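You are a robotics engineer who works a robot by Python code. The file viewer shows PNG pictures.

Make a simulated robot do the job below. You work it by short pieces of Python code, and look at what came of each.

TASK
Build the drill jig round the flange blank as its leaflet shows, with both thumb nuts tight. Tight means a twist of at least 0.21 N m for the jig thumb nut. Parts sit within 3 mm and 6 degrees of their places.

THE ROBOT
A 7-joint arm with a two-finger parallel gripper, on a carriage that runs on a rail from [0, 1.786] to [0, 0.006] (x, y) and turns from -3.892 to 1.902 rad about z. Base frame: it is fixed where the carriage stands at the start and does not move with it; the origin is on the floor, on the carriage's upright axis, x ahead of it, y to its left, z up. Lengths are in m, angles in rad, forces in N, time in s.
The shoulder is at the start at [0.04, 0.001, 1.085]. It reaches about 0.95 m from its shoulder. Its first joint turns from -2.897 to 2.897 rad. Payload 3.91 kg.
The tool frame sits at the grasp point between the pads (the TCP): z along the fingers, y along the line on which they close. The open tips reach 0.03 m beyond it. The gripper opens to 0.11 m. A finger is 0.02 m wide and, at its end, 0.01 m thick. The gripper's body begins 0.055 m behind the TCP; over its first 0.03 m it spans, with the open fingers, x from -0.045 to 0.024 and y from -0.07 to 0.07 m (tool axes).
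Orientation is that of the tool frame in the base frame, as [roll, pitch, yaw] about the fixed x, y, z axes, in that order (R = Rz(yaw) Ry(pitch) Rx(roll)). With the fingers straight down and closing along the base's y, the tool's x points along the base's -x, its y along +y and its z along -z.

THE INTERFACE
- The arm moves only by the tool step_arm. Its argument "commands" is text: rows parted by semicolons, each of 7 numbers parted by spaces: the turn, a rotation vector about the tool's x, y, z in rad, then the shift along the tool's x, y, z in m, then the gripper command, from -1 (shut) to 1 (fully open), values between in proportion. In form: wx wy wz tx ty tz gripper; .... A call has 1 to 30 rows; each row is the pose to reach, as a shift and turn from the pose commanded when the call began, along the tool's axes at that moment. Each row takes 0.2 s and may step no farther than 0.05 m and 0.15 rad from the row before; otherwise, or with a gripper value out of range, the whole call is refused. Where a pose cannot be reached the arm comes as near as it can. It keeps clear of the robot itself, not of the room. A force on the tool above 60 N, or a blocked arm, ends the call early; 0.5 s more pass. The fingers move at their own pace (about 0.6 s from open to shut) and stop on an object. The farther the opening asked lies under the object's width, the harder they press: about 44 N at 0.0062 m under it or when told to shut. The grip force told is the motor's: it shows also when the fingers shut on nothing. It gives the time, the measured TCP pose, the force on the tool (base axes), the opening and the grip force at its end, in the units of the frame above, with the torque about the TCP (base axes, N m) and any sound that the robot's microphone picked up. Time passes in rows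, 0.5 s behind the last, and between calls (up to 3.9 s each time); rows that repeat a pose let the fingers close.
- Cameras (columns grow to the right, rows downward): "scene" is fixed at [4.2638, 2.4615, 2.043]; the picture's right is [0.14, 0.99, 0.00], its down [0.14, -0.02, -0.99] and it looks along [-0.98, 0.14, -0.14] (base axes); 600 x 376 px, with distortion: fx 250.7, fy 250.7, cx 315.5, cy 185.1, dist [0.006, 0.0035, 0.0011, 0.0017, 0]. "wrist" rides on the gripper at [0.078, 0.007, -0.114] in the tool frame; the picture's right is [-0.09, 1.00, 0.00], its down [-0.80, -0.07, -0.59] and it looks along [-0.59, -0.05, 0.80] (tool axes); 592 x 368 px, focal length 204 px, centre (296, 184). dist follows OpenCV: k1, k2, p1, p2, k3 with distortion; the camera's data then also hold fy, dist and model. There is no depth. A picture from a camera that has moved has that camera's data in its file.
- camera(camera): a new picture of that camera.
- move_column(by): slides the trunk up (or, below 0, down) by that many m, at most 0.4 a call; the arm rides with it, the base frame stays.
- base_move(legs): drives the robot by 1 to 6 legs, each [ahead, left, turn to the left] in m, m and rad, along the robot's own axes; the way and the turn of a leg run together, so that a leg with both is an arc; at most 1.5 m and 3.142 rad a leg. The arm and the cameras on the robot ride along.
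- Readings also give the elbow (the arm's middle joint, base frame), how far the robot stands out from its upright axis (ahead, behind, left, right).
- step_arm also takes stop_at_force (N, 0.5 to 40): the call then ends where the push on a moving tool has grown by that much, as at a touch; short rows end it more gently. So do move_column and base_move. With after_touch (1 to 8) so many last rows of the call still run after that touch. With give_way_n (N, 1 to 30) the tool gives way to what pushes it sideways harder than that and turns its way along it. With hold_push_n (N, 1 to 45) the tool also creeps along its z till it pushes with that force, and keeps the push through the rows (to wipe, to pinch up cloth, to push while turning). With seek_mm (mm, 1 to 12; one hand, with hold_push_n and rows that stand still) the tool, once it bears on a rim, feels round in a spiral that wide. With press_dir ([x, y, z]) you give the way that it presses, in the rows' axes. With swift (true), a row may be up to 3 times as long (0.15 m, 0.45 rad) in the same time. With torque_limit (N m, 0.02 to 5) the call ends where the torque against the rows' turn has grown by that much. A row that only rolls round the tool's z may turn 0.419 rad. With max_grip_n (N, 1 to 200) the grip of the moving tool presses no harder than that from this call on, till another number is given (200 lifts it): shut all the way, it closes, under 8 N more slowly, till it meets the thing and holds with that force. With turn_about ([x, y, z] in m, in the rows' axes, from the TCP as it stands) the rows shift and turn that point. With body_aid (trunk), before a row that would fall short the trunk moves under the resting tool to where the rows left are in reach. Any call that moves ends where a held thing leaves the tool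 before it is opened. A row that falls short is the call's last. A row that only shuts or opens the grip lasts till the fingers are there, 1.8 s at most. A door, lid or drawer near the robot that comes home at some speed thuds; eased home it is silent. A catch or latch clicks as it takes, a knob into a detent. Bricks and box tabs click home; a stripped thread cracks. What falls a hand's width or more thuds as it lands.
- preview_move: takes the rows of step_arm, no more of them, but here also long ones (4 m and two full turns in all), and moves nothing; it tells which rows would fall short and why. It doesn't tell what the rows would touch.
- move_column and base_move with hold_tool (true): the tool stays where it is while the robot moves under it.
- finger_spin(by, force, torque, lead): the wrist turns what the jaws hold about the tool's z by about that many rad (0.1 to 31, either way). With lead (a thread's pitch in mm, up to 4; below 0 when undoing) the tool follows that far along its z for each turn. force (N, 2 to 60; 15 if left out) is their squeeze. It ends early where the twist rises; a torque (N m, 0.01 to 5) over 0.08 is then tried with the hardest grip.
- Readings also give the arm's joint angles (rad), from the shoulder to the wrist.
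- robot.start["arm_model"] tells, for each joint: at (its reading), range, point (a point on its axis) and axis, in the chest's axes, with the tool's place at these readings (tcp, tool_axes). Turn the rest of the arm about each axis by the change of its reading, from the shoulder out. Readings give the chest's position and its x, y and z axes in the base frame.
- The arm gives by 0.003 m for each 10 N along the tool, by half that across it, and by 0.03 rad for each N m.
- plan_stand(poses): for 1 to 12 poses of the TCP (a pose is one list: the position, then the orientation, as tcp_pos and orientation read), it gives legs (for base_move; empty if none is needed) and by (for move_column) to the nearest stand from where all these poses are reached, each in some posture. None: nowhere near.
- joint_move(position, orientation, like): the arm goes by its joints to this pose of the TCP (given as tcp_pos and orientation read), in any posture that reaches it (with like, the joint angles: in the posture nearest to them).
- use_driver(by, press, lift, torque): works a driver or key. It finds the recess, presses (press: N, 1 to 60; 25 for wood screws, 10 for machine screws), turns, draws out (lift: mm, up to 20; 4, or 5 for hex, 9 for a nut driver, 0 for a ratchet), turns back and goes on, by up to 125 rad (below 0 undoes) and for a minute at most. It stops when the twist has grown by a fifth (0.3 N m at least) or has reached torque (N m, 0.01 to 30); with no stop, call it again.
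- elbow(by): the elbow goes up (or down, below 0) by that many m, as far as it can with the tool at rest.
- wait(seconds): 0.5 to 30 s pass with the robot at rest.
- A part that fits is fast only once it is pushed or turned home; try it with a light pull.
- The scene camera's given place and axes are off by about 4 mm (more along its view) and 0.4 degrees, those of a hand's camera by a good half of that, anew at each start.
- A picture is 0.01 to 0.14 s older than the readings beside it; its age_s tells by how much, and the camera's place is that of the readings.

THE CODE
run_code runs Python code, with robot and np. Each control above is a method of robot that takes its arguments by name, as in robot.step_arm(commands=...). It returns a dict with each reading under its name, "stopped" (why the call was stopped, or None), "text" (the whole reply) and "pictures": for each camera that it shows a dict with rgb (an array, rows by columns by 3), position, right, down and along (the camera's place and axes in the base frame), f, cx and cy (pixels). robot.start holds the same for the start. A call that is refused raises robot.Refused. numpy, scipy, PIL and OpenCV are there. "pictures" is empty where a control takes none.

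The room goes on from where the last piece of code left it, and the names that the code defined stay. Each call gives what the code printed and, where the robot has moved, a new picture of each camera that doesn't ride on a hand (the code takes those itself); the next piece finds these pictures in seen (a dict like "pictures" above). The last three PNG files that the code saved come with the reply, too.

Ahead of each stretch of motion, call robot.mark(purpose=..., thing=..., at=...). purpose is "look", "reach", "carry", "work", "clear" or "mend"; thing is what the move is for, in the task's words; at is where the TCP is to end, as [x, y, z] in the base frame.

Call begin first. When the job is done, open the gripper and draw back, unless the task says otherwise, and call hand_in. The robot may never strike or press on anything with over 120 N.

Request:
begin()

```text
The code runs in /workdir/runs/start0.
t: 0.0
tcp_pos: [0.4724, -0.3378, 1.1599]
orientation: [3.141, 0.0, 3.141]
ft_force: [-0.7, 0.2, 1.1]
moment: [0.04, 0.02, 0.02]
width: 0.11
finger_force: 0.1
joint angles: [0.754, 0.426, 0.126, 1.391, -0.054, 1.326, -0.625]
elbow: [0.1831, -0.1247, 1.4151]
trunk travel left (down, up): [-0.53, 0.06]
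robot x, y, heading: [0.0043, 0.0025, 0.002]
stands out: [0.526, 0.209, 1.994, 0.409]
chest position: [-0.001, 0.0002, 1.0844]
chest axes: [[1.0, 0.0, 0.0], [0.0, 1.0, 0.0], [0.0, 0.0, 1.0]]
at 0 s; pictures: scene
```

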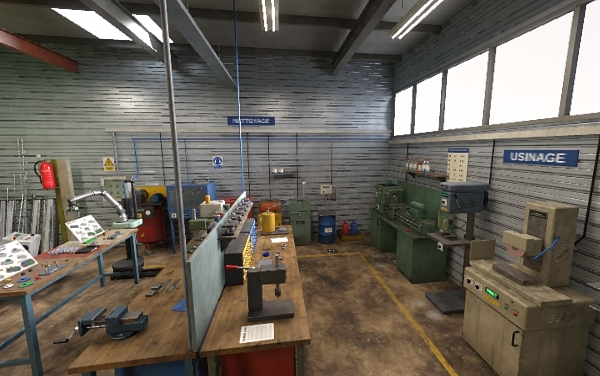

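```python
from PIL import Image
import cv2, json
print({k:v for k,v in robot.start.items() if k not in('pictures',)})
r=robot.camera(camera='wrist')
print(r['text'])
p=r['pictures']['wrist']
print({k:v for k,v in p.items() if k!='rgb'})
W0=p
def save(img,name,s=2):
    im=Image.fromarray(img); im=im.resize((int(im.width*s),int(im.height*s)),Image.LANCZOS); im.save(name)
save(p['rgb'],'w0.png',2.5)
s=robot.start['pictures']['scene']['rgb']
save(s[160:320,0:180],'s0.png',6)
```

```text
{'stopped': None, 'text': 't: 0.0\ntcp_pos: [0.4724, -0.3378, 1.1599]\norientation: [3.141, 0.0, 3.141]\nft_force: [-0.7, 0.2, 1.1]\nmoment: [0.04, 0.02, 0.02]\nwidth: 0.11\nfinger_force: 0.1\njoint angles: [0.754, 0.426, 0.126, 1.391, -0.054, 1.326, -0.625]\nelbow: [0.1831, -0.1247, 1.4151]\ntrunk travel left (down, up): [-0.53, 0.06]\nrobot x, y, heading: [0.0043, 0.0025, 0.002]\nstands out: [0.526, 0.209, 1.994, 0.409]\nchest position: [-0.001, 0.0002, 1.0844]\nchest axes: [[1.0, 0.0, 0.0], [0.0, 1.0, 0.0], [0.0, 0.0, 1.0]]', 't': 0.0, 'tcp_pos': [0.4724, -0.3378, 1.1599], 'orientation': [3.141, 0.0, 3.141], 'ft_force': [-0.7, 0.2, 1.1], 'moment': [0.04, 0.02, 0.02], 'width': 0.11, 'finger_force': 0.1, 'joint angles': [0.754, 0.426, 0.126, 1.391, -0.054, 1.326, -0.625], 'elbow': [0.1831, -0.1247, 1.4151], 'trunk travel left (down, up)': [-0.53, 0.06], 'robot x, y, heading': [0.0043, 0.0025, 0.002], 'stands out': [0.526, 0.209, 1.994, 0.409], 'chest position': [-0.001, 0.0002, 1.0844], 'chest axes': [[1.0, 0.0, 0.0], [0.0, 1.0, 0.0], [0.0, 0.0, 1.0]], 'arm_model': {'at': [0.75311, 0.42569, 0.12531, 1.39173, -0.05358, 1.3268, -0.62535], 'range': [[-2.86234, 2.86234], [-1.46608, 2.05949], [-2.56563, 2.56563], [0.03491, 2.56563], [-2.86234, 2.86234], [-2.00713, 2.00713], [-3.00197, 3.00197]],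 'point': [[0.04, 0.0, -0.16], [0.04, 0.0, 0.0], [0.0743, -0.0322, 0.1038], [0.1826, -0.1273, 0.3306], [0.2794, -0.1997, 0.3395], [0.472, -0.3389, 0.2804], [0.472, -0.339, 0.2104]], 'axis': [[0.0, 0.0, -1.0], [0.6839, 0.7295, 0.0], [0.3013, -0.2825, 0.9107], [0.5955, 0.8017, 0.0516], [0.7865, -0.5687, -0.241], [0.5859, 0.8104, -0.0003], [0.0002, -0.0005, -1.0]], 'slides': [False, False, False, False, False, False, False], 'tcp': [0.472, -0.339, 0.0754], 'tool_axes': [[-1.0, 0.0007, -0.0002], [0.0007, 1.0, -0.0005], [0.0002, -0.0005, -1.0]]}}
taken
{'position': array([ 0.3944, -0.3304,  1.2729]), 'right': array([ 8.840e-02,  9.961e-01, -5.000e-04]), 'down': array([ 0.8001, -0.0707,  0.5957]), 'along': array([ 0.5933, -0.053 , -0.8032]), 'f': 204.4, 'cx': 296.0, 'cy': 184.0, 'age_s': 0.02}
at 0 s; pictures: w0.png, s0.png
```

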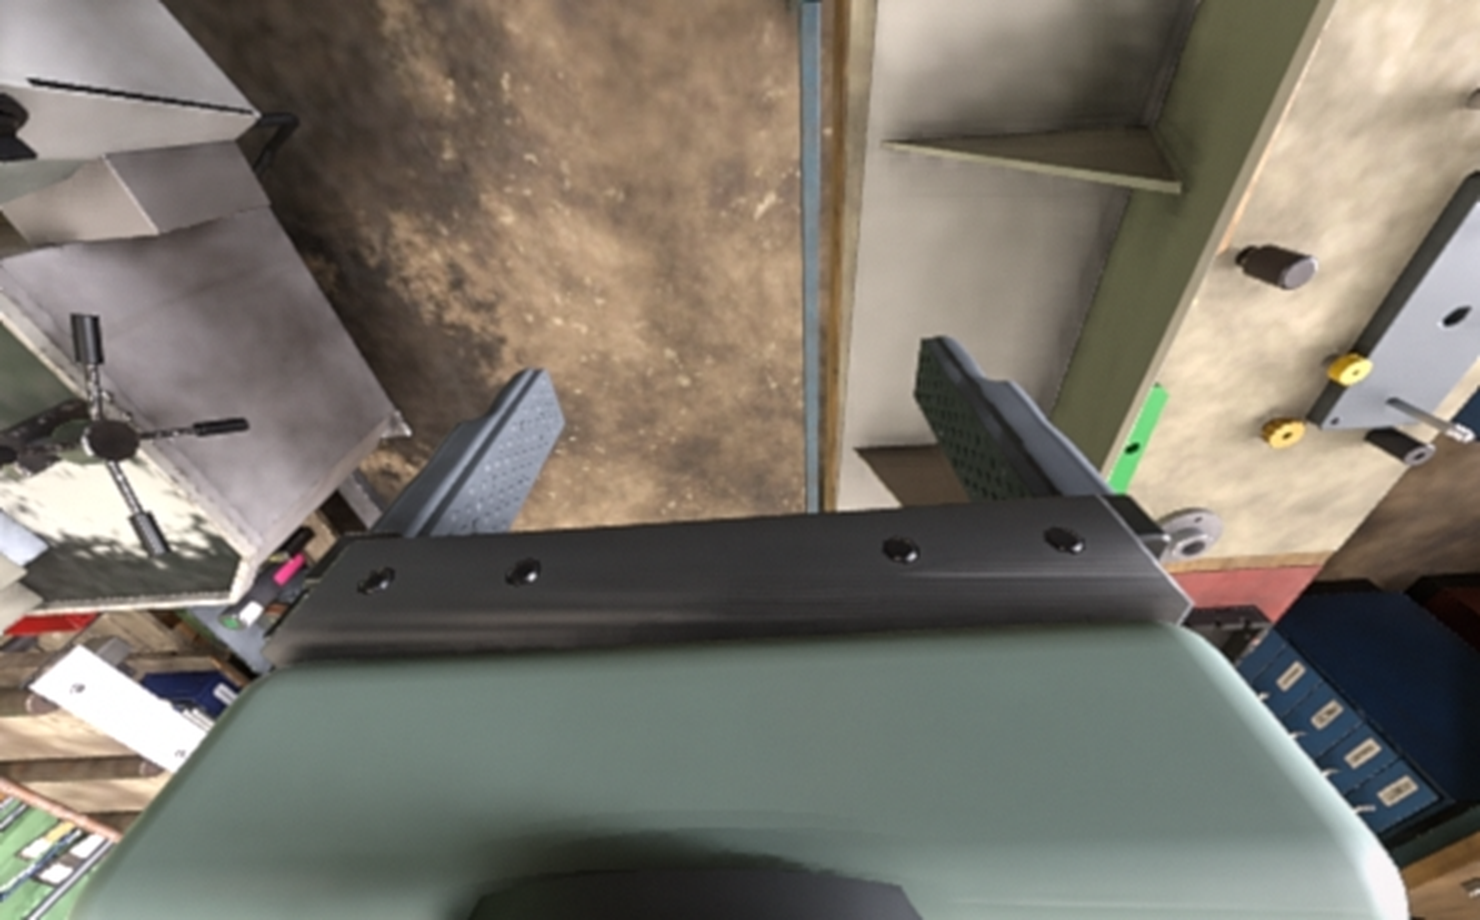

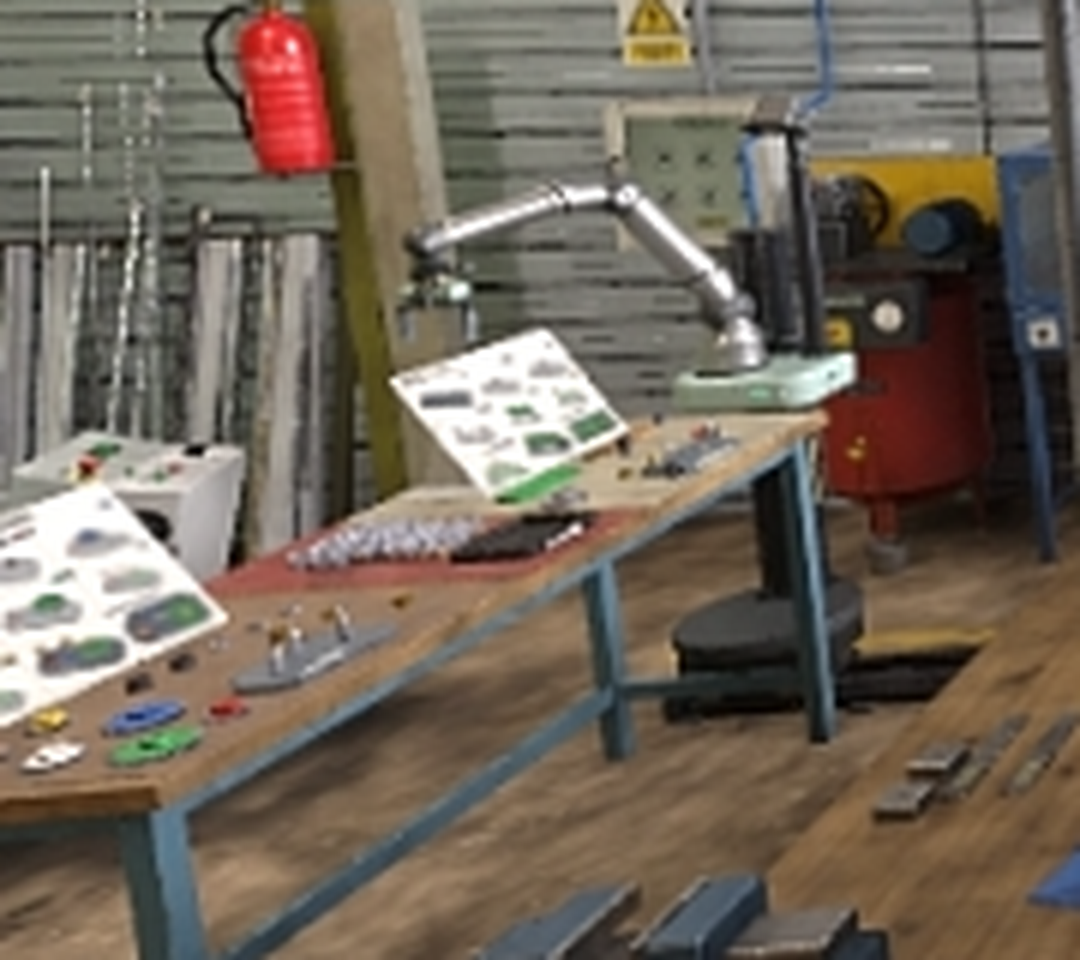

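```python
from scipy.spatial.transform import Rotation as Rot
S0=robot.start['pictures']['scene']
print({k:v for k,v in S0.items() if k!='rgb'})
def ray(p,u,v):
    if 'dist' in p:
        K=np.array([[p['f'],0,p['cx']],[0,p.get('fy',p['f']),p['cy']],[0,0,1]])
        x,y=cv2.undistortPoints(np.array([[[u,v]]],float),K,np.array(p['dist'],float))[0,0]
    else:
        x=(u-p['cx'])/p['f'];y=(v-p['cy'])/p['f']
    d=np.array(p['along'])+x*np.array(p['right'])+y*np.array(p['down'])
    return np.array(p['position']),d/np.linalg.norm(d)
def onz(p,u,v,z):
    o,d=ray(p,u,v);return o+d*(z-o[2])/d[2]
def tri(obs):
    A=np.zeros((3,3));b=np.zeros(3);rs=[]
    for p,u,v in obs:
        o,d=ray(p,u,v);M=np.eye(3)-np.outer(d,d);A+=M;b+=M@o;rs.append((o,M))
    X=np.linalg.solve(A,b)
    return X,[round(float(np.linalg.norm(M@(X-o))),4) for o,M in rs]
def proj(p,X):
    d=np.asarray(X,float)-p['position'];z=d@p['along']
    return np.stack([p['cx']+p['f']*(d@p['right'])/z,p['cy']+p['f']*(d@p['down'])/z],-1)
np.set_printoptions(precision=4,suppress=True)
print('flange',tri([(W0,1190/2.5,535/2.5),(S0,568/6,497/6+160)]))
print('pin',tri([(W0,1275/2.5,267/2.5),(S0,622/6,445/6+160)]))
print('nut',tri([(W0,1283/2.5,433/2.5),(S0,625/6,472/6+160)]))
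for z in (0.8,0.85,0.9):
    print(z)
    for n,(u,v) in dict(tableNR=(825,415),tableFR=(160,790),lb1=(628,428),lb2=(493,498),matedge=(655,507),matl=(400,490)).items():
        print(n,onz(S0,u/6,v/6+160,z))
    for n,(u,v) in dict(flange=(1190,535),pin=(1250,260),nut=(1283,433),nut2=(1348,370),plate=(1325,425),plate2=(1478,175),green=(1160,385),edge=(850,0),edge2=(835,510),mat=(1340,552)).items():
        print(n,onz(W0,u/2.5,v/2.5,z))
save(s[205:265,50:145],'s0.png',12)
save(W0['rgb'][0:260,400:592],'w0.png',5)
```

```text
{'position': array([4.2638, 2.4615, 2.043 ]), 'right': array([0.1419, 0.9899, 0.    ]), 'down': array([ 0.1415, -0.0203, -0.9897]), 'along': array([-0.9797,  0.1404, -0.143 ]), 'f': 250.7, 'cx': 315.5, 'cy': 185.1, 'fy': 250.7, 'dist': array([0.006 , 0.0035, 0.0011, 0.0017, 0.    ]), 'model': 'radial', 'age_s': 0.018}
flange (array([0.8425, 0.126 , 0.8674]), [0.0044, 0.0044])
pin (array([0.5424, 0.0459, 0.884 ]), [0.0071, 0.0071])
nut (array([0.7057, 0.1492, 0.8715]), [0.0046, 0.0046])
0.8
tableNR [0.1115 0.2377 0.8   ]
tableFR [1.8466 0.2373 0.8   ]
lb1 [ 0.148  -0.2002  0.8   ]
lb2 [ 0.6323 -0.1702  0.8   ]
matedge [0.7479 0.2218 0.8   ]
matl [ 0.5441 -0.415   0.8   ]
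flange [0.9151 0.2069 0.8   ]
pin [0.5624 0.1115 0.8   ]
nut [0.7596 0.241  0.8   ]
nut2 [0.6846 0.2653 0.8   ]
plate [0.7526 0.2811 0.8   ]
plate2 [0.5087 0.2627 0.8   ]
green [0.6855 0.0815 0.8   ]
edge [ 0.3563 -0.2509  0.8   ]
edge2 [ 0.8311 -0.2509  0.8   ]
mat [0.9655 0.419  0.8   ]
0.85
tableNR [0.2786 0.3271 0.85  ]
tableFR [1.9438 0.3268 0.85  ]
lb1 [ 0.3135 -0.0931  0.85  ]
lb2 [ 0.7784 -0.0643  0.85  ]
matedge [0.8893 0.3119 0.85  ]
matl [ 0.6937 -0.2993  0.85  ]
flange [0.86   0.1501 0.85  ]
pin [0.5446 0.0648 0.85  ]
nut [0.721  0.1806 0.85  ]
nut2 [0.6539 0.2023 0.85  ]
plate [0.7147 0.2165 0.85  ]
plate2 [0.4967 0.2    0.85  ]
green [0.6547 0.0379 0.85  ]
edge [ 0.3603 -0.2593  0.85  ]
edge2 [ 0.785  -0.2593  0.85  ]
mat [0.9051 0.3398 0.85  ]
0.9
tableNR [0.4456 0.4166 0.9   ]
tableFR [2.0411 0.4162 0.9   ]
lb1 [0.4791 0.014  0.9   ]
lb2 [0.9245 0.0416 0.9   ]
matedge [1.0307 0.402  0.9   ]
matl [ 0.8433 -0.1836  0.9   ]
flange [0.805  0.0933 0.9   ]
pin [0.5269 0.018  0.9   ]
nut [0.6824 0.1202 0.9   ]
nut2 [0.6232 0.1393 0.9   ]
plate [0.6768 0.1518 0.9   ]
plate2 [0.4846 0.1373 0.9   ]
green [ 0.624  -0.0056  0.9   ]
edge [ 0.3644 -0.2677  0.9   ]
edge2 [ 0.7388 -0.2677  0.9   ]
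mat [0.8447 0.2606 0.9   ]
at 0 s; pictures: s0.png, w0.png
```

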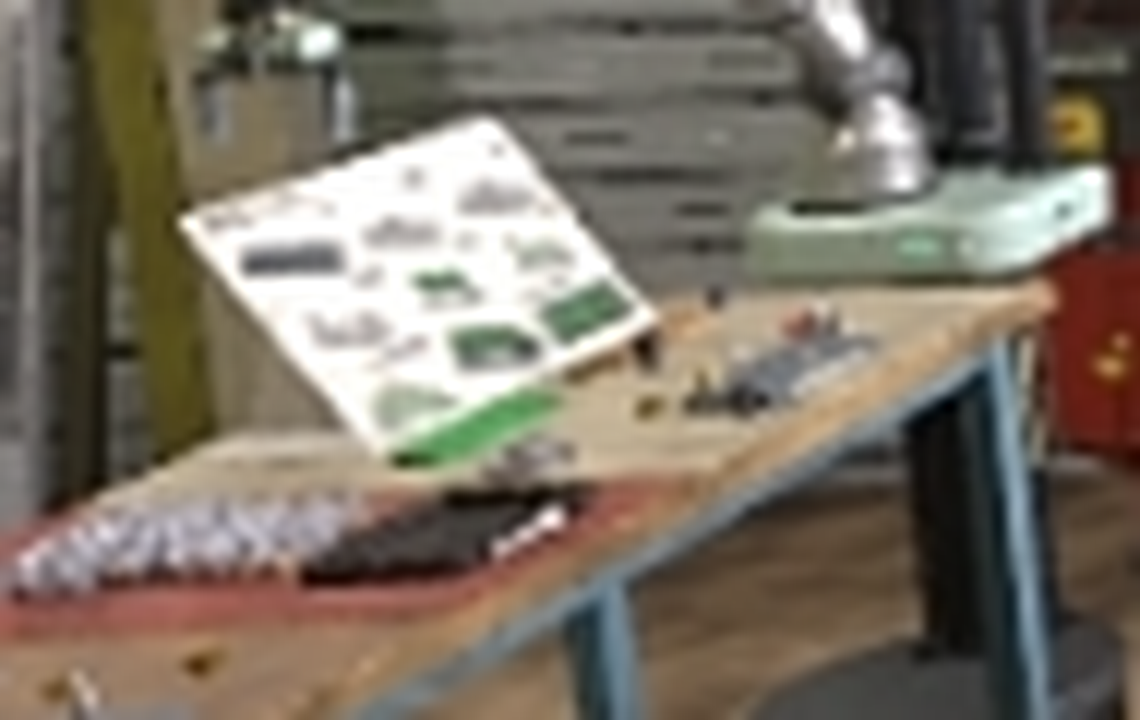

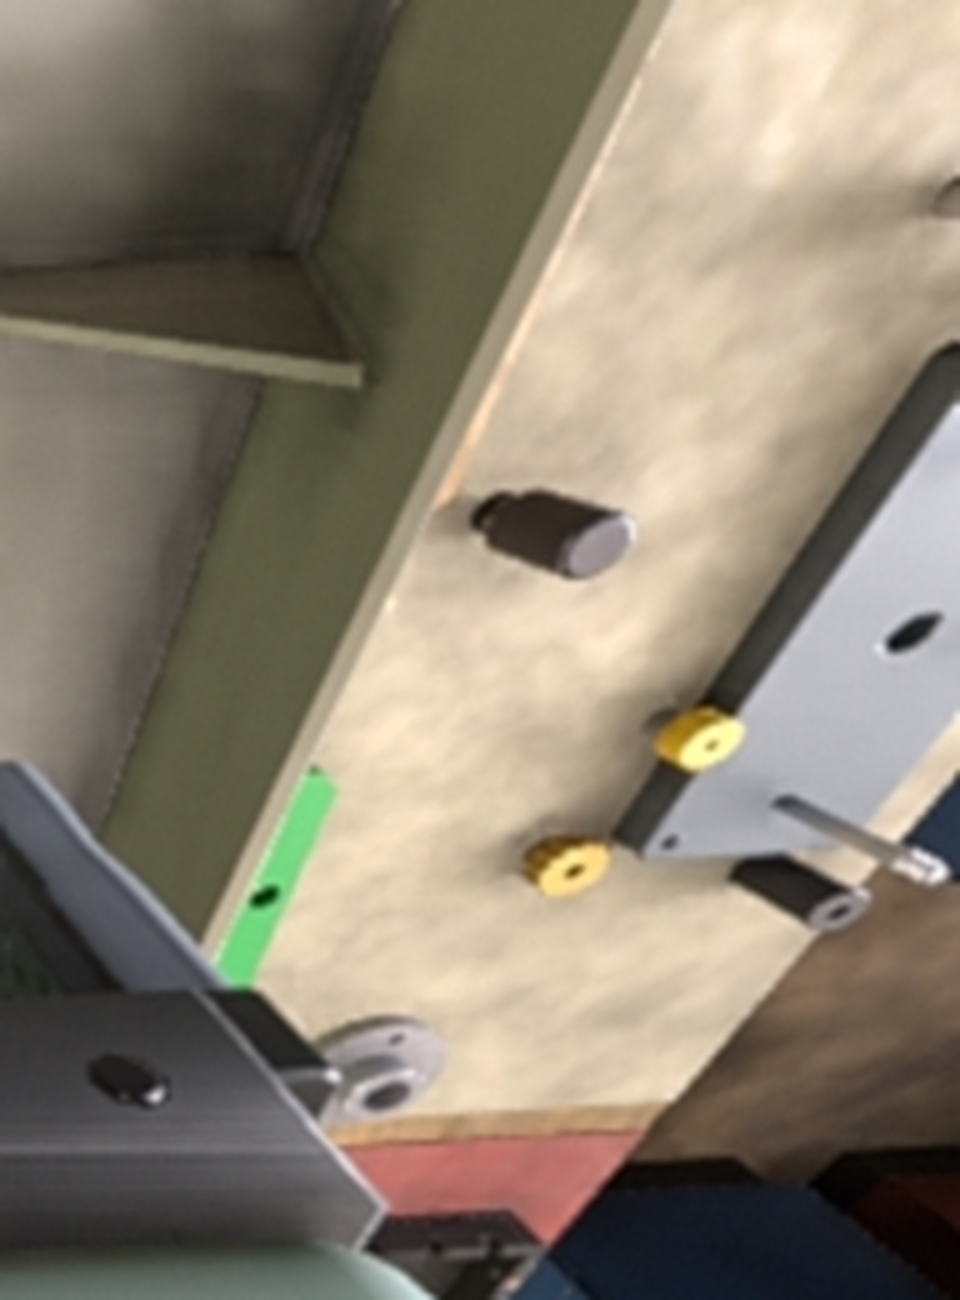

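```python
o,d1=ray(W0,1330/2.5,0);_,d2=ray(W0,1110/2.5,470/2.5)
n=np.cross(d1,d2)
for u,v in [(50+182/12,205+220/12),(50+492/12,205+116/12),(50+662/12,205+318/12),(50+388/12,205+455/12)]:
    os_,ds=ray(S0,u,v)
    t=n@(o-os_)/(n@ds);print(os_+t*ds, onz(S0,u,v,0.86))
print(proj(S0,np.array([0.4724,-0.3378,1.13])), (50+275/12,205+145/12))
```

```text
[ 0.7928 -0.2105  1.1216] [-0.1926 -0.969   0.86  ]
[ 0.3764 -0.1989  1.1216] [-0.7273 -0.9542  0.86  ]
[0.4497 0.001  0.8884] [ 0.356  -0.0595  0.86  ]
[ 0.8609 -0.0025  0.8792] [ 0.8047 -0.0432  0.86  ]
[ 75.1814 215.8886] (72.91666666666667, 217.08333333333334)
at 0 s; pictures: none, as the robot has not moved
```

```python
from scipy.spatial.transform import Slerp
from scipy.interpolate import CubicSpline, PchipInterpolator
ST={'last':robot.start,'grip':1.0}
def Rof(o): return Rot.from_euler('xyz',o)
def cur():
    r=ST['last'];return np.array(r['tcp_pos'],float),Rof(r['orientation'])
def Rd(yaw_deg,tilt_deg=0):
    # fingers down; tool x has heading yaw; tilt>0 leans the fingertips toward tool -x (camera looks farther out)
    return Rot.from_euler('xyz',[np.pi,0,np.radians(yaw_deg)])*Rot.from_rotvec([0,-np.radians(tilt_deg),0])
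def gw(w): return float(np.clip(w/0.11*2-1,-1,1))
def rows_from(poses,base=None):
    p0,R0=base if base is not None else cur()
    out=[]
    for p,R,g in poses:
        w=(R0.inv()*R).as_rotvec();t=R0.inv().apply(np.asarray(p)-p0)
        out.append(' '.join('%.5f'%x for x in (*w,*t,g)))
    return '; '.join(out)
def path(wps,g=None,step=0.035,rstep=0.11,base=None,gfrac=(0,0.6),nmin=2):
    # smooth path from the present pose through waypoints [(p,R),...]
    p0,R0=base if base is not None else cur()
    P=[p0]+[np.asarray(w[0],float) for w in wps];Rs=[R0]+[w[1] for w in wps]
    s=[0]
    for i in range(1,len(P)):
        s.append(s[-1]+max(np.linalg.norm(P[i]-P[i-1])/step,(Rs[i-1].inv()*Rs[i]).magnitude()/rstep,1e-3))
    s=np.array(s);f=PchipInterpolator(s,np.array(P));sl=Slerp(s,Rot.concatenate(Rs))
    g0=ST['grip'];g=g0 if g is None else g
    n=max(nmin,int(np.ceil(s[-1]))+1)
    while True:
        u=np.arange(1,n+1)/n
        e=min(0.45,1.5/n) # ease in and out
        v=np.where(u<e,u*u/(2*e),np.where(u>1-e,1-e-(1-u)**2/(2*e),u-e/2))/(1-e)
        ss=np.clip(v*s[-1],0,s[-1])
        PP=f(ss);RR=sl(ss)
        d=np.linalg.norm(np.diff(np.vstack([p0,PP]),axis=0),axis=1).max()
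        a=max([(R0.inv()*RR[0]).magnitude()]+[(RR[i].inv()*RR[i+1]).magnitude() for i in range(n-1)])
        if d<0.048 and a<0.145: break
        n+=1
    G=g0+(g-g0)*np.clip((u-gfrac[0])/max(1e-6,gfrac[1]-gfrac[0]),0,1)
    return [(PP[i],RR[i],G[i]) for i in range(n)]
def show(r):
    print('t',r.get('t'),'tcp',r.get('tcp_pos'),r.get('orientation'),'F',r.get('ft_force'),'M',r.get('moment'),'w',r.get('width'),r.get('finger_force'),'q',r.get('joint angles'),'stopped',r.get('stopped'))
    known=('t:','tcp_pos','orientation','ft_force','moment','width','finger_force','joint angles','elbow','trunk travel','robot x','stands out','chest')
    for l in r['text'].split('\n'):
        if not l.startswith(known): print('   >',l)
def run(poses,base=None,**kw):
    assert len(poses)<=30,len(poses)
    r=robot.step_arm(commands=rows_from(poses,base),**kw)
    ST['last']=r;ST['grip']=poses[-1][2];ST['cmd']=(np.array(poses[-1][0]),poses[-1][1]);show(r);return r
def prev(poses):
    r=robot.preview_move(commands=rows_from(poses));print(len(poses),r['text'])
PICS={}
def snap(name,s=2.5,crop=None):
    p=robot.camera(camera='wrist')['pictures']['wrist'];p['tcp']=cur();PICS[name]=p
    im=p['rgb'] if crop is None else p['rgb'][crop[1]:crop[3],crop[0]:crop[2]]
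    if s: save(im,name+'.png',s)
    return p
print(Rd(90,37).as_matrix())
pp=path([([0.48,-0.31,1.22],Rd(172,0)),([0.54,-0.12,1.24],Rd(130,15)),([0.575,0.04,1.16],Rd(95,37))],step=0.04,rstep=0.12)
for p,R,g in pp: print(p,(p+R.apply([0,0,0.03])))
prev(pp)
```

```text
[[ 0.      1.      0.    ]
 [ 0.7986 -0.     -0.6018]
 [-0.6018  0.     -0.7986]]
[ 0.4736 -0.3331  1.1745] [ 0.4736 -0.3331  1.1445]
[ 0.4776 -0.3186  1.2114] [ 0.4776 -0.3186  1.1814]
[ 0.4834 -0.2986  1.2234] [ 0.4839 -0.2989  1.1934]
[ 0.4913 -0.2737  1.2288] [ 0.4929 -0.2748  1.1988]
[ 0.5008 -0.2452  1.233 ] [ 0.5033 -0.2471  1.2031]
[ 0.5111 -0.2145  1.2361] [ 0.5144 -0.2172  1.2064]
[ 0.5215 -0.1829  1.2383] [ 0.5254 -0.1866  1.2088]
[ 0.5311 -0.1519  1.2395] [ 0.5356 -0.1566  1.2103]
[ 0.5393 -0.1229  1.24  ] [ 0.5442 -0.1287  1.211 ]
[ 0.5461 -0.0957  1.2377] [ 0.5511 -0.1036  1.2092]
[ 0.5526 -0.069   1.2302] [ 0.5574 -0.0791  1.2024]
[ 0.5587 -0.0427  1.2184] [ 0.5631 -0.0548  1.1913]
[ 0.5643 -0.0168  1.203 ] [ 0.5681 -0.0309  1.1768]
[0.5694 0.0087 1.185 ] [ 0.5723 -0.0072  1.1597]
[0.5736 0.0317 1.1669] [0.5756 0.0143 1.1425]
[0.575 0.04  1.16 ] [0.5766 0.022  1.136 ]
16 every row is in reach
at 0 s; pictures: scene
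```

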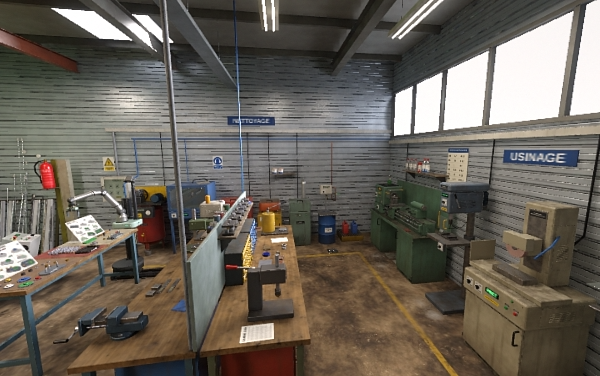

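```python
robot.mark(purpose='look',thing='leaflet',at=[0.575,0.04,1.16])
r=run(pp)
p=snap('L1',s=0)
save(p['rgb'][::-1,::-1].copy(),'L1.png',2.5)
```

```text
t 3.7 tcp [0.5747, 0.0404, 1.1589] [3.134, 0.648, 1.65] F [-0.6, -0.1, -0.4] M [0.03, -0.02, 0.02] w 0.11 0.1 q [-0.237, 0.445, 0.091, 1.48, -0.677, 1.431, 1.983] stopped None
   > joints allow a turn about the tool's z of: [1.047, -5.236]
at 4 s; pictures: scene, L1.png
```

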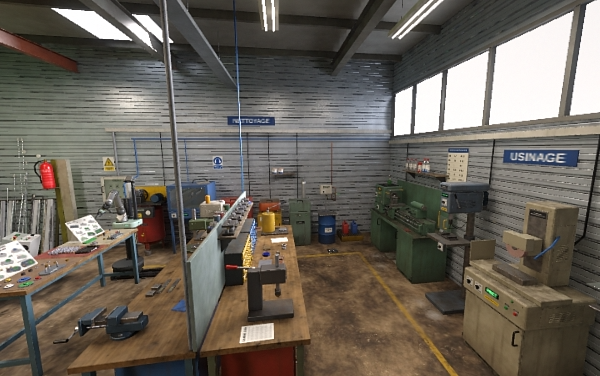

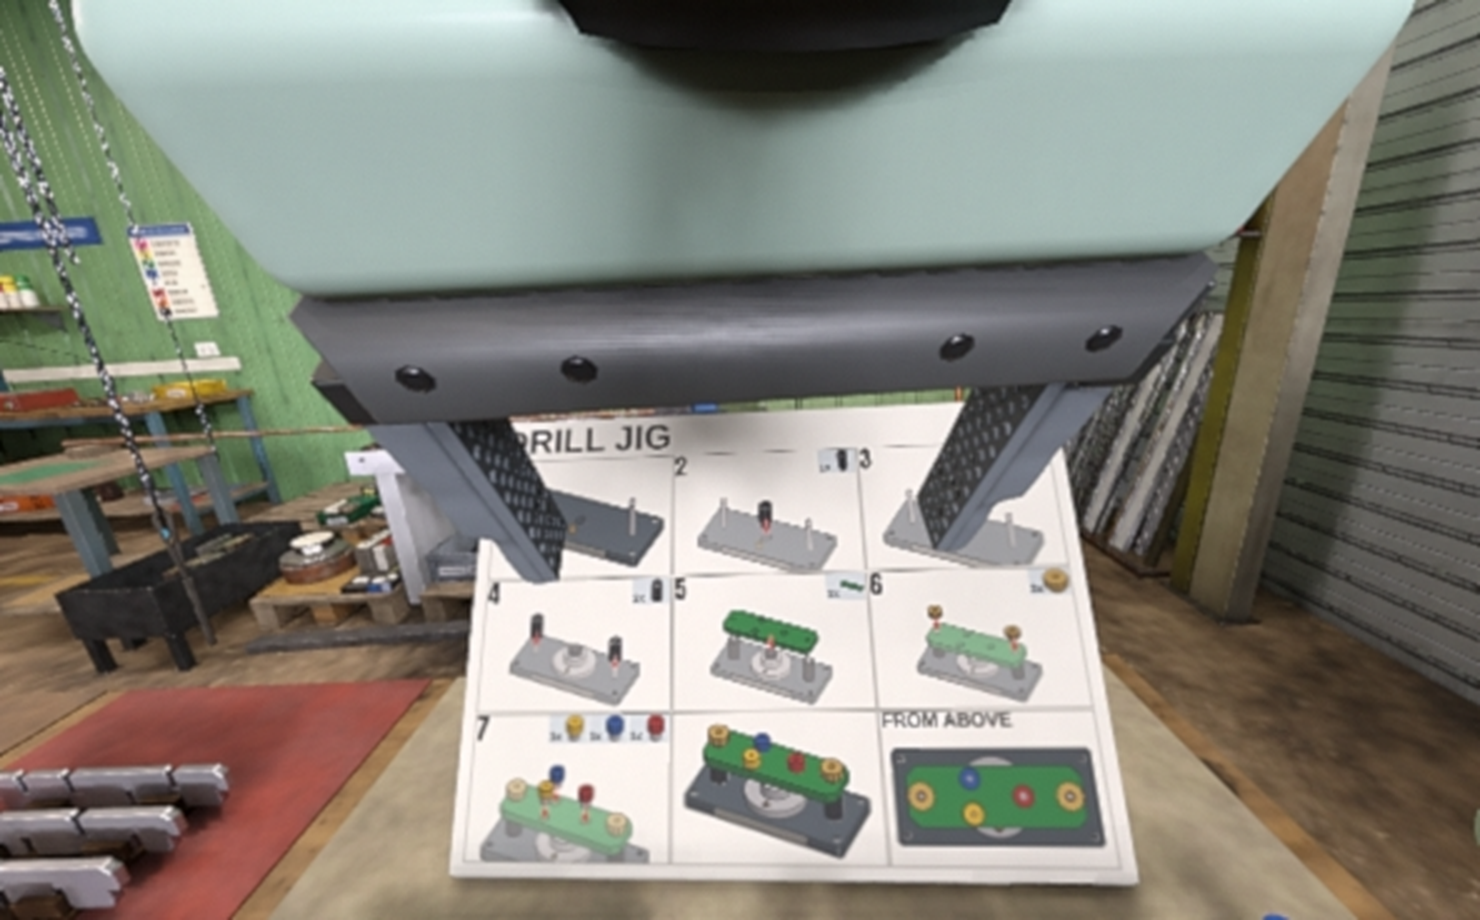

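```python
def stack(n=6):
    ps=[robot.camera(camera='wrist')['pictures']['wrist'] for _ in range(n)]
    p=dict(ps[0]);p['rgb']=np.mean([q['rgb'].astype(float) for q in ps],0).round().astype(np.uint8);p['tcp']=cur();return p
PICS['L1']=p=stack()
f=p['rgb'][::-1,::-1].copy()
save(f[160:290,180:450],'a.png',6)
save(f[280:360,175:460],'b.png',6)
```

```text
at 4 s; pictures: a.png, b.png
```

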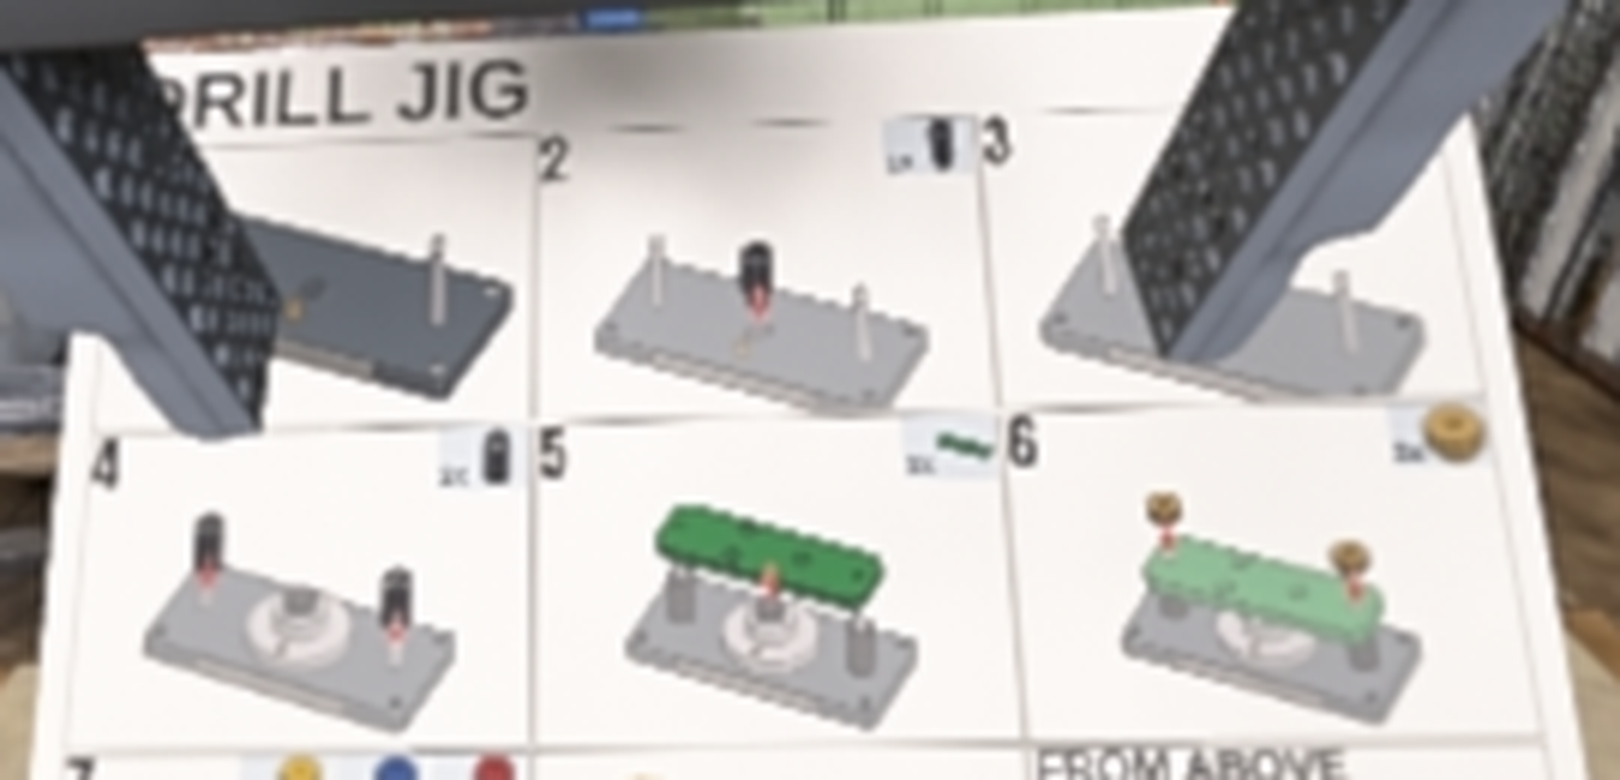

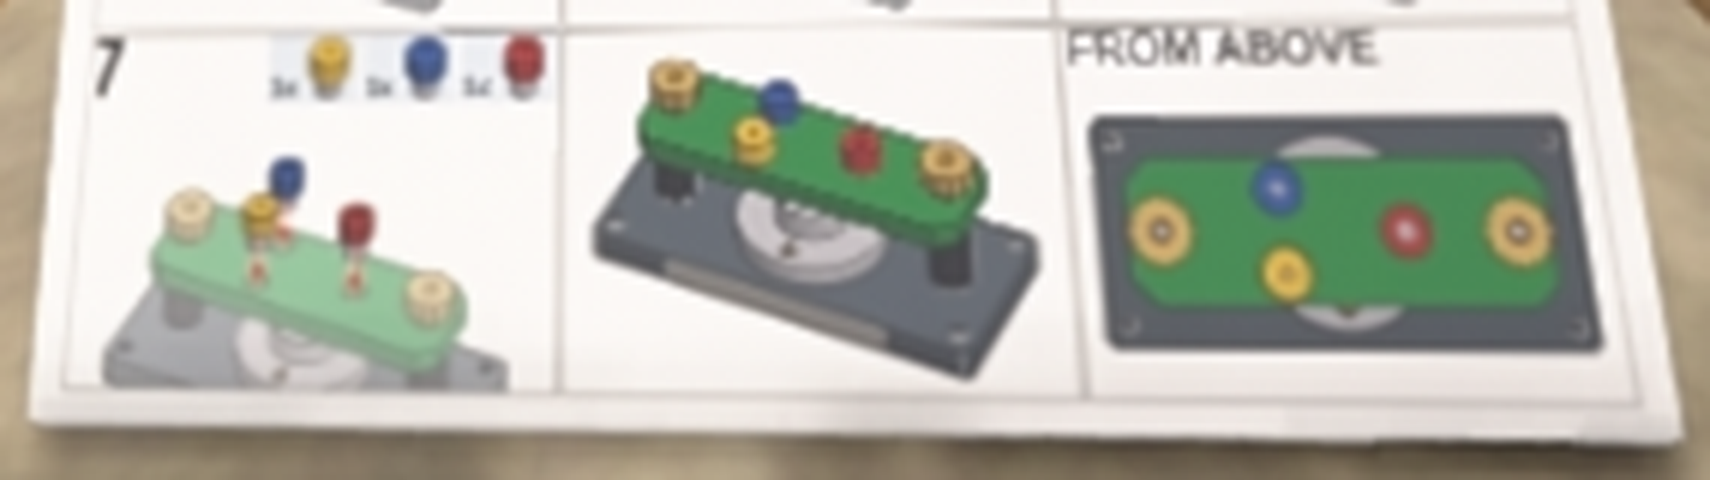

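```python
robot.mark(purpose='look',thing='jig parts',at=[0.56,0.21,1.08])
r=run(path([([0.56,0.11,1.12],Rd(95,27))]))
PICS['L2']=p=stack(4)
save(p['rgb'][::-1,::-1][150:].copy(),'a.png',3)
r=run(path([([0.56,0.21,1.08],Rd(95,0))]))
PICS['V1']=p=stack(4)
save(p['rgb'][::-1,::-1][150:].copy(),'b.png',3)
```

```text
t 4.9 tcp [0.5612, 0.1105, 1.1199] [-3.14, 0.472, 1.663] F [0.8, 0.4, -0.3] M [-0.03, 0.0, 0.01] w 0.11 0.1 q [-0.243, 0.468, 0.185, 1.506, -0.539, 1.372, 2.054] stopped None
   > joints allow a turn about the tool's z of: [1.047, -5.411]
t 6.6 tcp [0.5574, 0.2087, 1.0809] [-3.137, 0.003, 1.656] F [-0.7, 0.3, 0.3] M [0.01, -0.01, 0.0] w 0.11 0.1 q [-0.164, 0.517, 0.311, 1.496, -0.166, 1.159, 1.99] stopped None
   > joints allow a turn about the tool's z of: [1.222, -5.585]
at 7 s; pictures: scene, a.png, b.png
```

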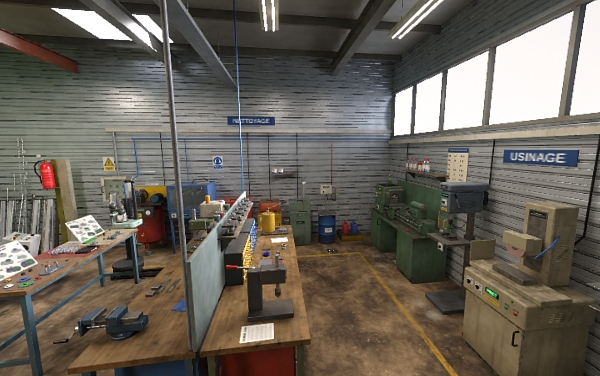

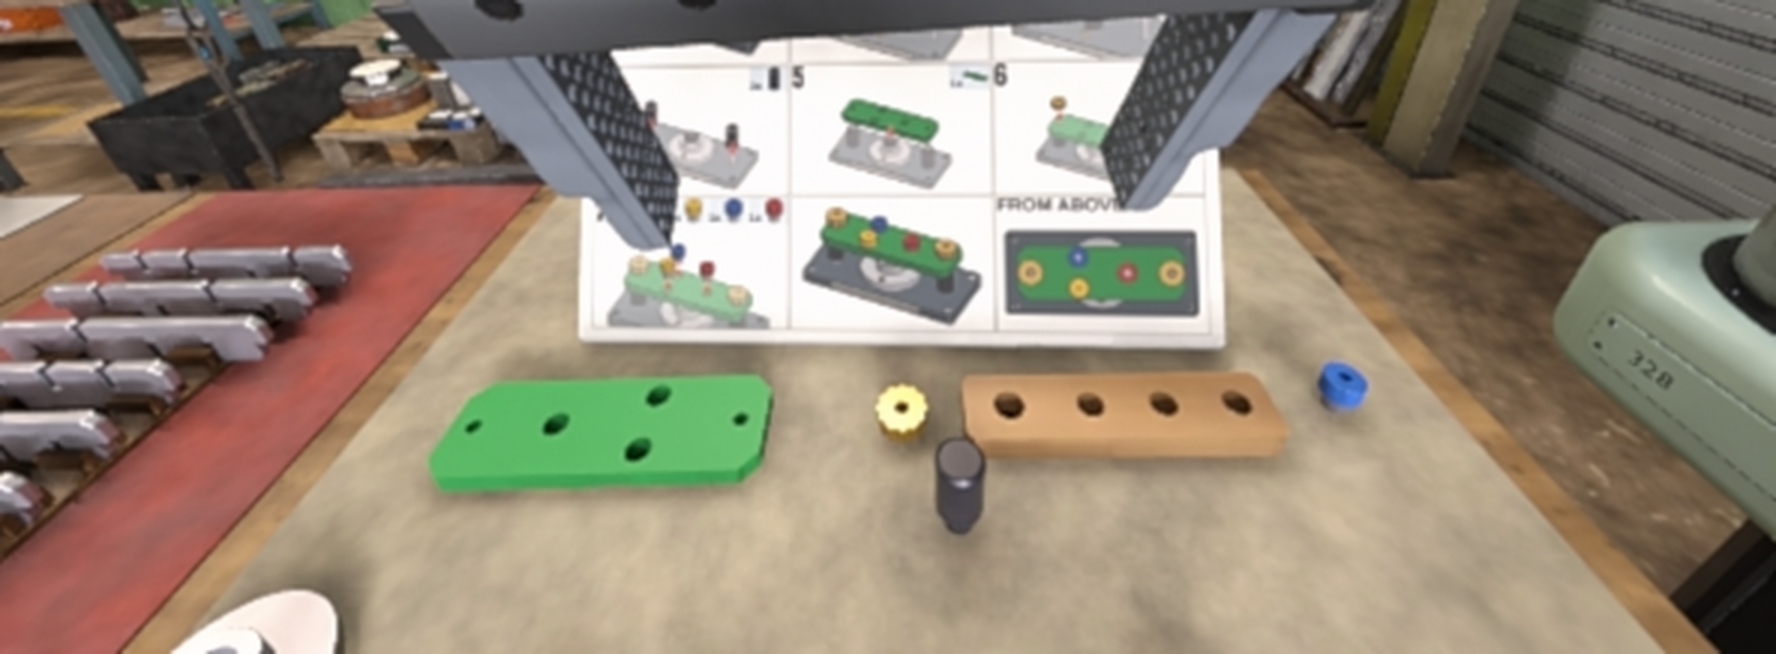

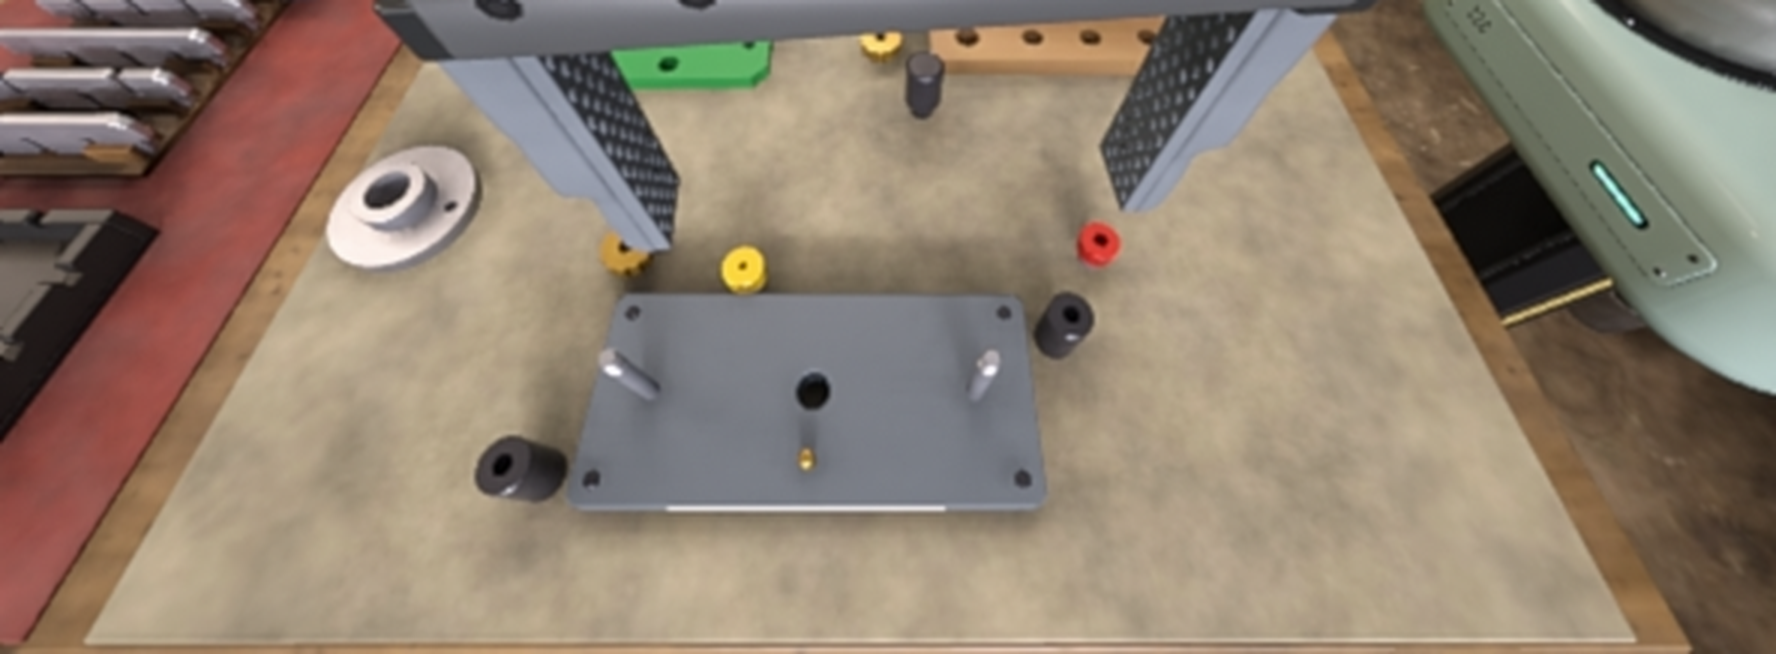

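```python
from PIL import ImageDraw
def flip(p):
    q=dict(p);q['rgb']=p['rgb'][::-1,::-1].copy();q['right']=-np.array(p['right']);q['down']=-np.array(p['down']);q['flipped']=True;return q
W0['tcp']=(np.array(robot.start['tcp_pos']),Rof(robot.start['orientation']))
PICS['W0']=W0
P={k:flip(v) for k,v in PICS.items()}
def zoom(p,box,s,name=None,marks=None,grid=10,gamma=1.0):
    x0,y0,x1,y1=[int(b) for b in box]
    a=p['rgb'][max(y0,0):y1,max(x0,0):x1];x0=max(x0,0);y0=max(y0,0)
    if gamma!=1: a=(255*(a/255.)**gamma).astype(np.uint8)
    im=Image.fromarray(a);im=im.resize((im.width*s,im.height*s),Image.BICUBIC);d=ImageDraw.Draw(im)
    if grid:
        for x in range((x0//grid+1)*grid,x1,grid):
            d.line([((x-x0)*s,0),((x-x0)*s,8)],fill=(255,255,0));d.text(((x-x0)*s+2,8),str(x),fill=(255,255,0))
        for y in range((y0//grid+1)*grid,y1,grid):
            d.line([(0,(y-y0)*s),(8,(y-y0)*s)],fill=(255,255,0));d.text((10,(y-y0)*s-5),str(y),fill=(255,255,0))
    for m in (marks or []):
        m=np.atleast_2d(m)
        for u,v in m:
            X,Y=(u-x0)*s,(v-y0)*s;d.ellipse([X-1,Y-1,X+1,Y+1],fill=(255,0,255))
    if name: im.save(name)
    return im
zoom(P['V1'],(150,215,380,330),7,'a.png',gamma=0.8)
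zoom(P['L2'],(135,260,465,335),5,'b.png')
zoom(P['W0'],(0,130,160,340),6,'c.png')
for k,p in P.items():
    t,R=p['tcp'];print(k,R.inv().apply(p['position']-t),R.inv().apply(p['right']),R.inv().apply(p['along']))
```

```text
L1 [ 0.0788  0.0077 -0.1149] [ 0.0877 -0.9961  0.0017] [-0.5925 -0.0508  0.804 ]
L2 [ 0.0763  0.0052 -0.1138] [ 0.0883 -0.9961 -0.0004] [-0.5911 -0.0528  0.8049]
V1 [ 0.0784  0.0071 -0.1136] [ 0.0892 -0.996   0.0012] [-0.5909 -0.052   0.8051]
W0 [ 0.078   0.0074 -0.113 ] [ 0.0878 -0.9962 -0.0011] [-0.5933 -0.0531  0.8032]
at 7 s; pictures: a.png, b.png, c.png
```

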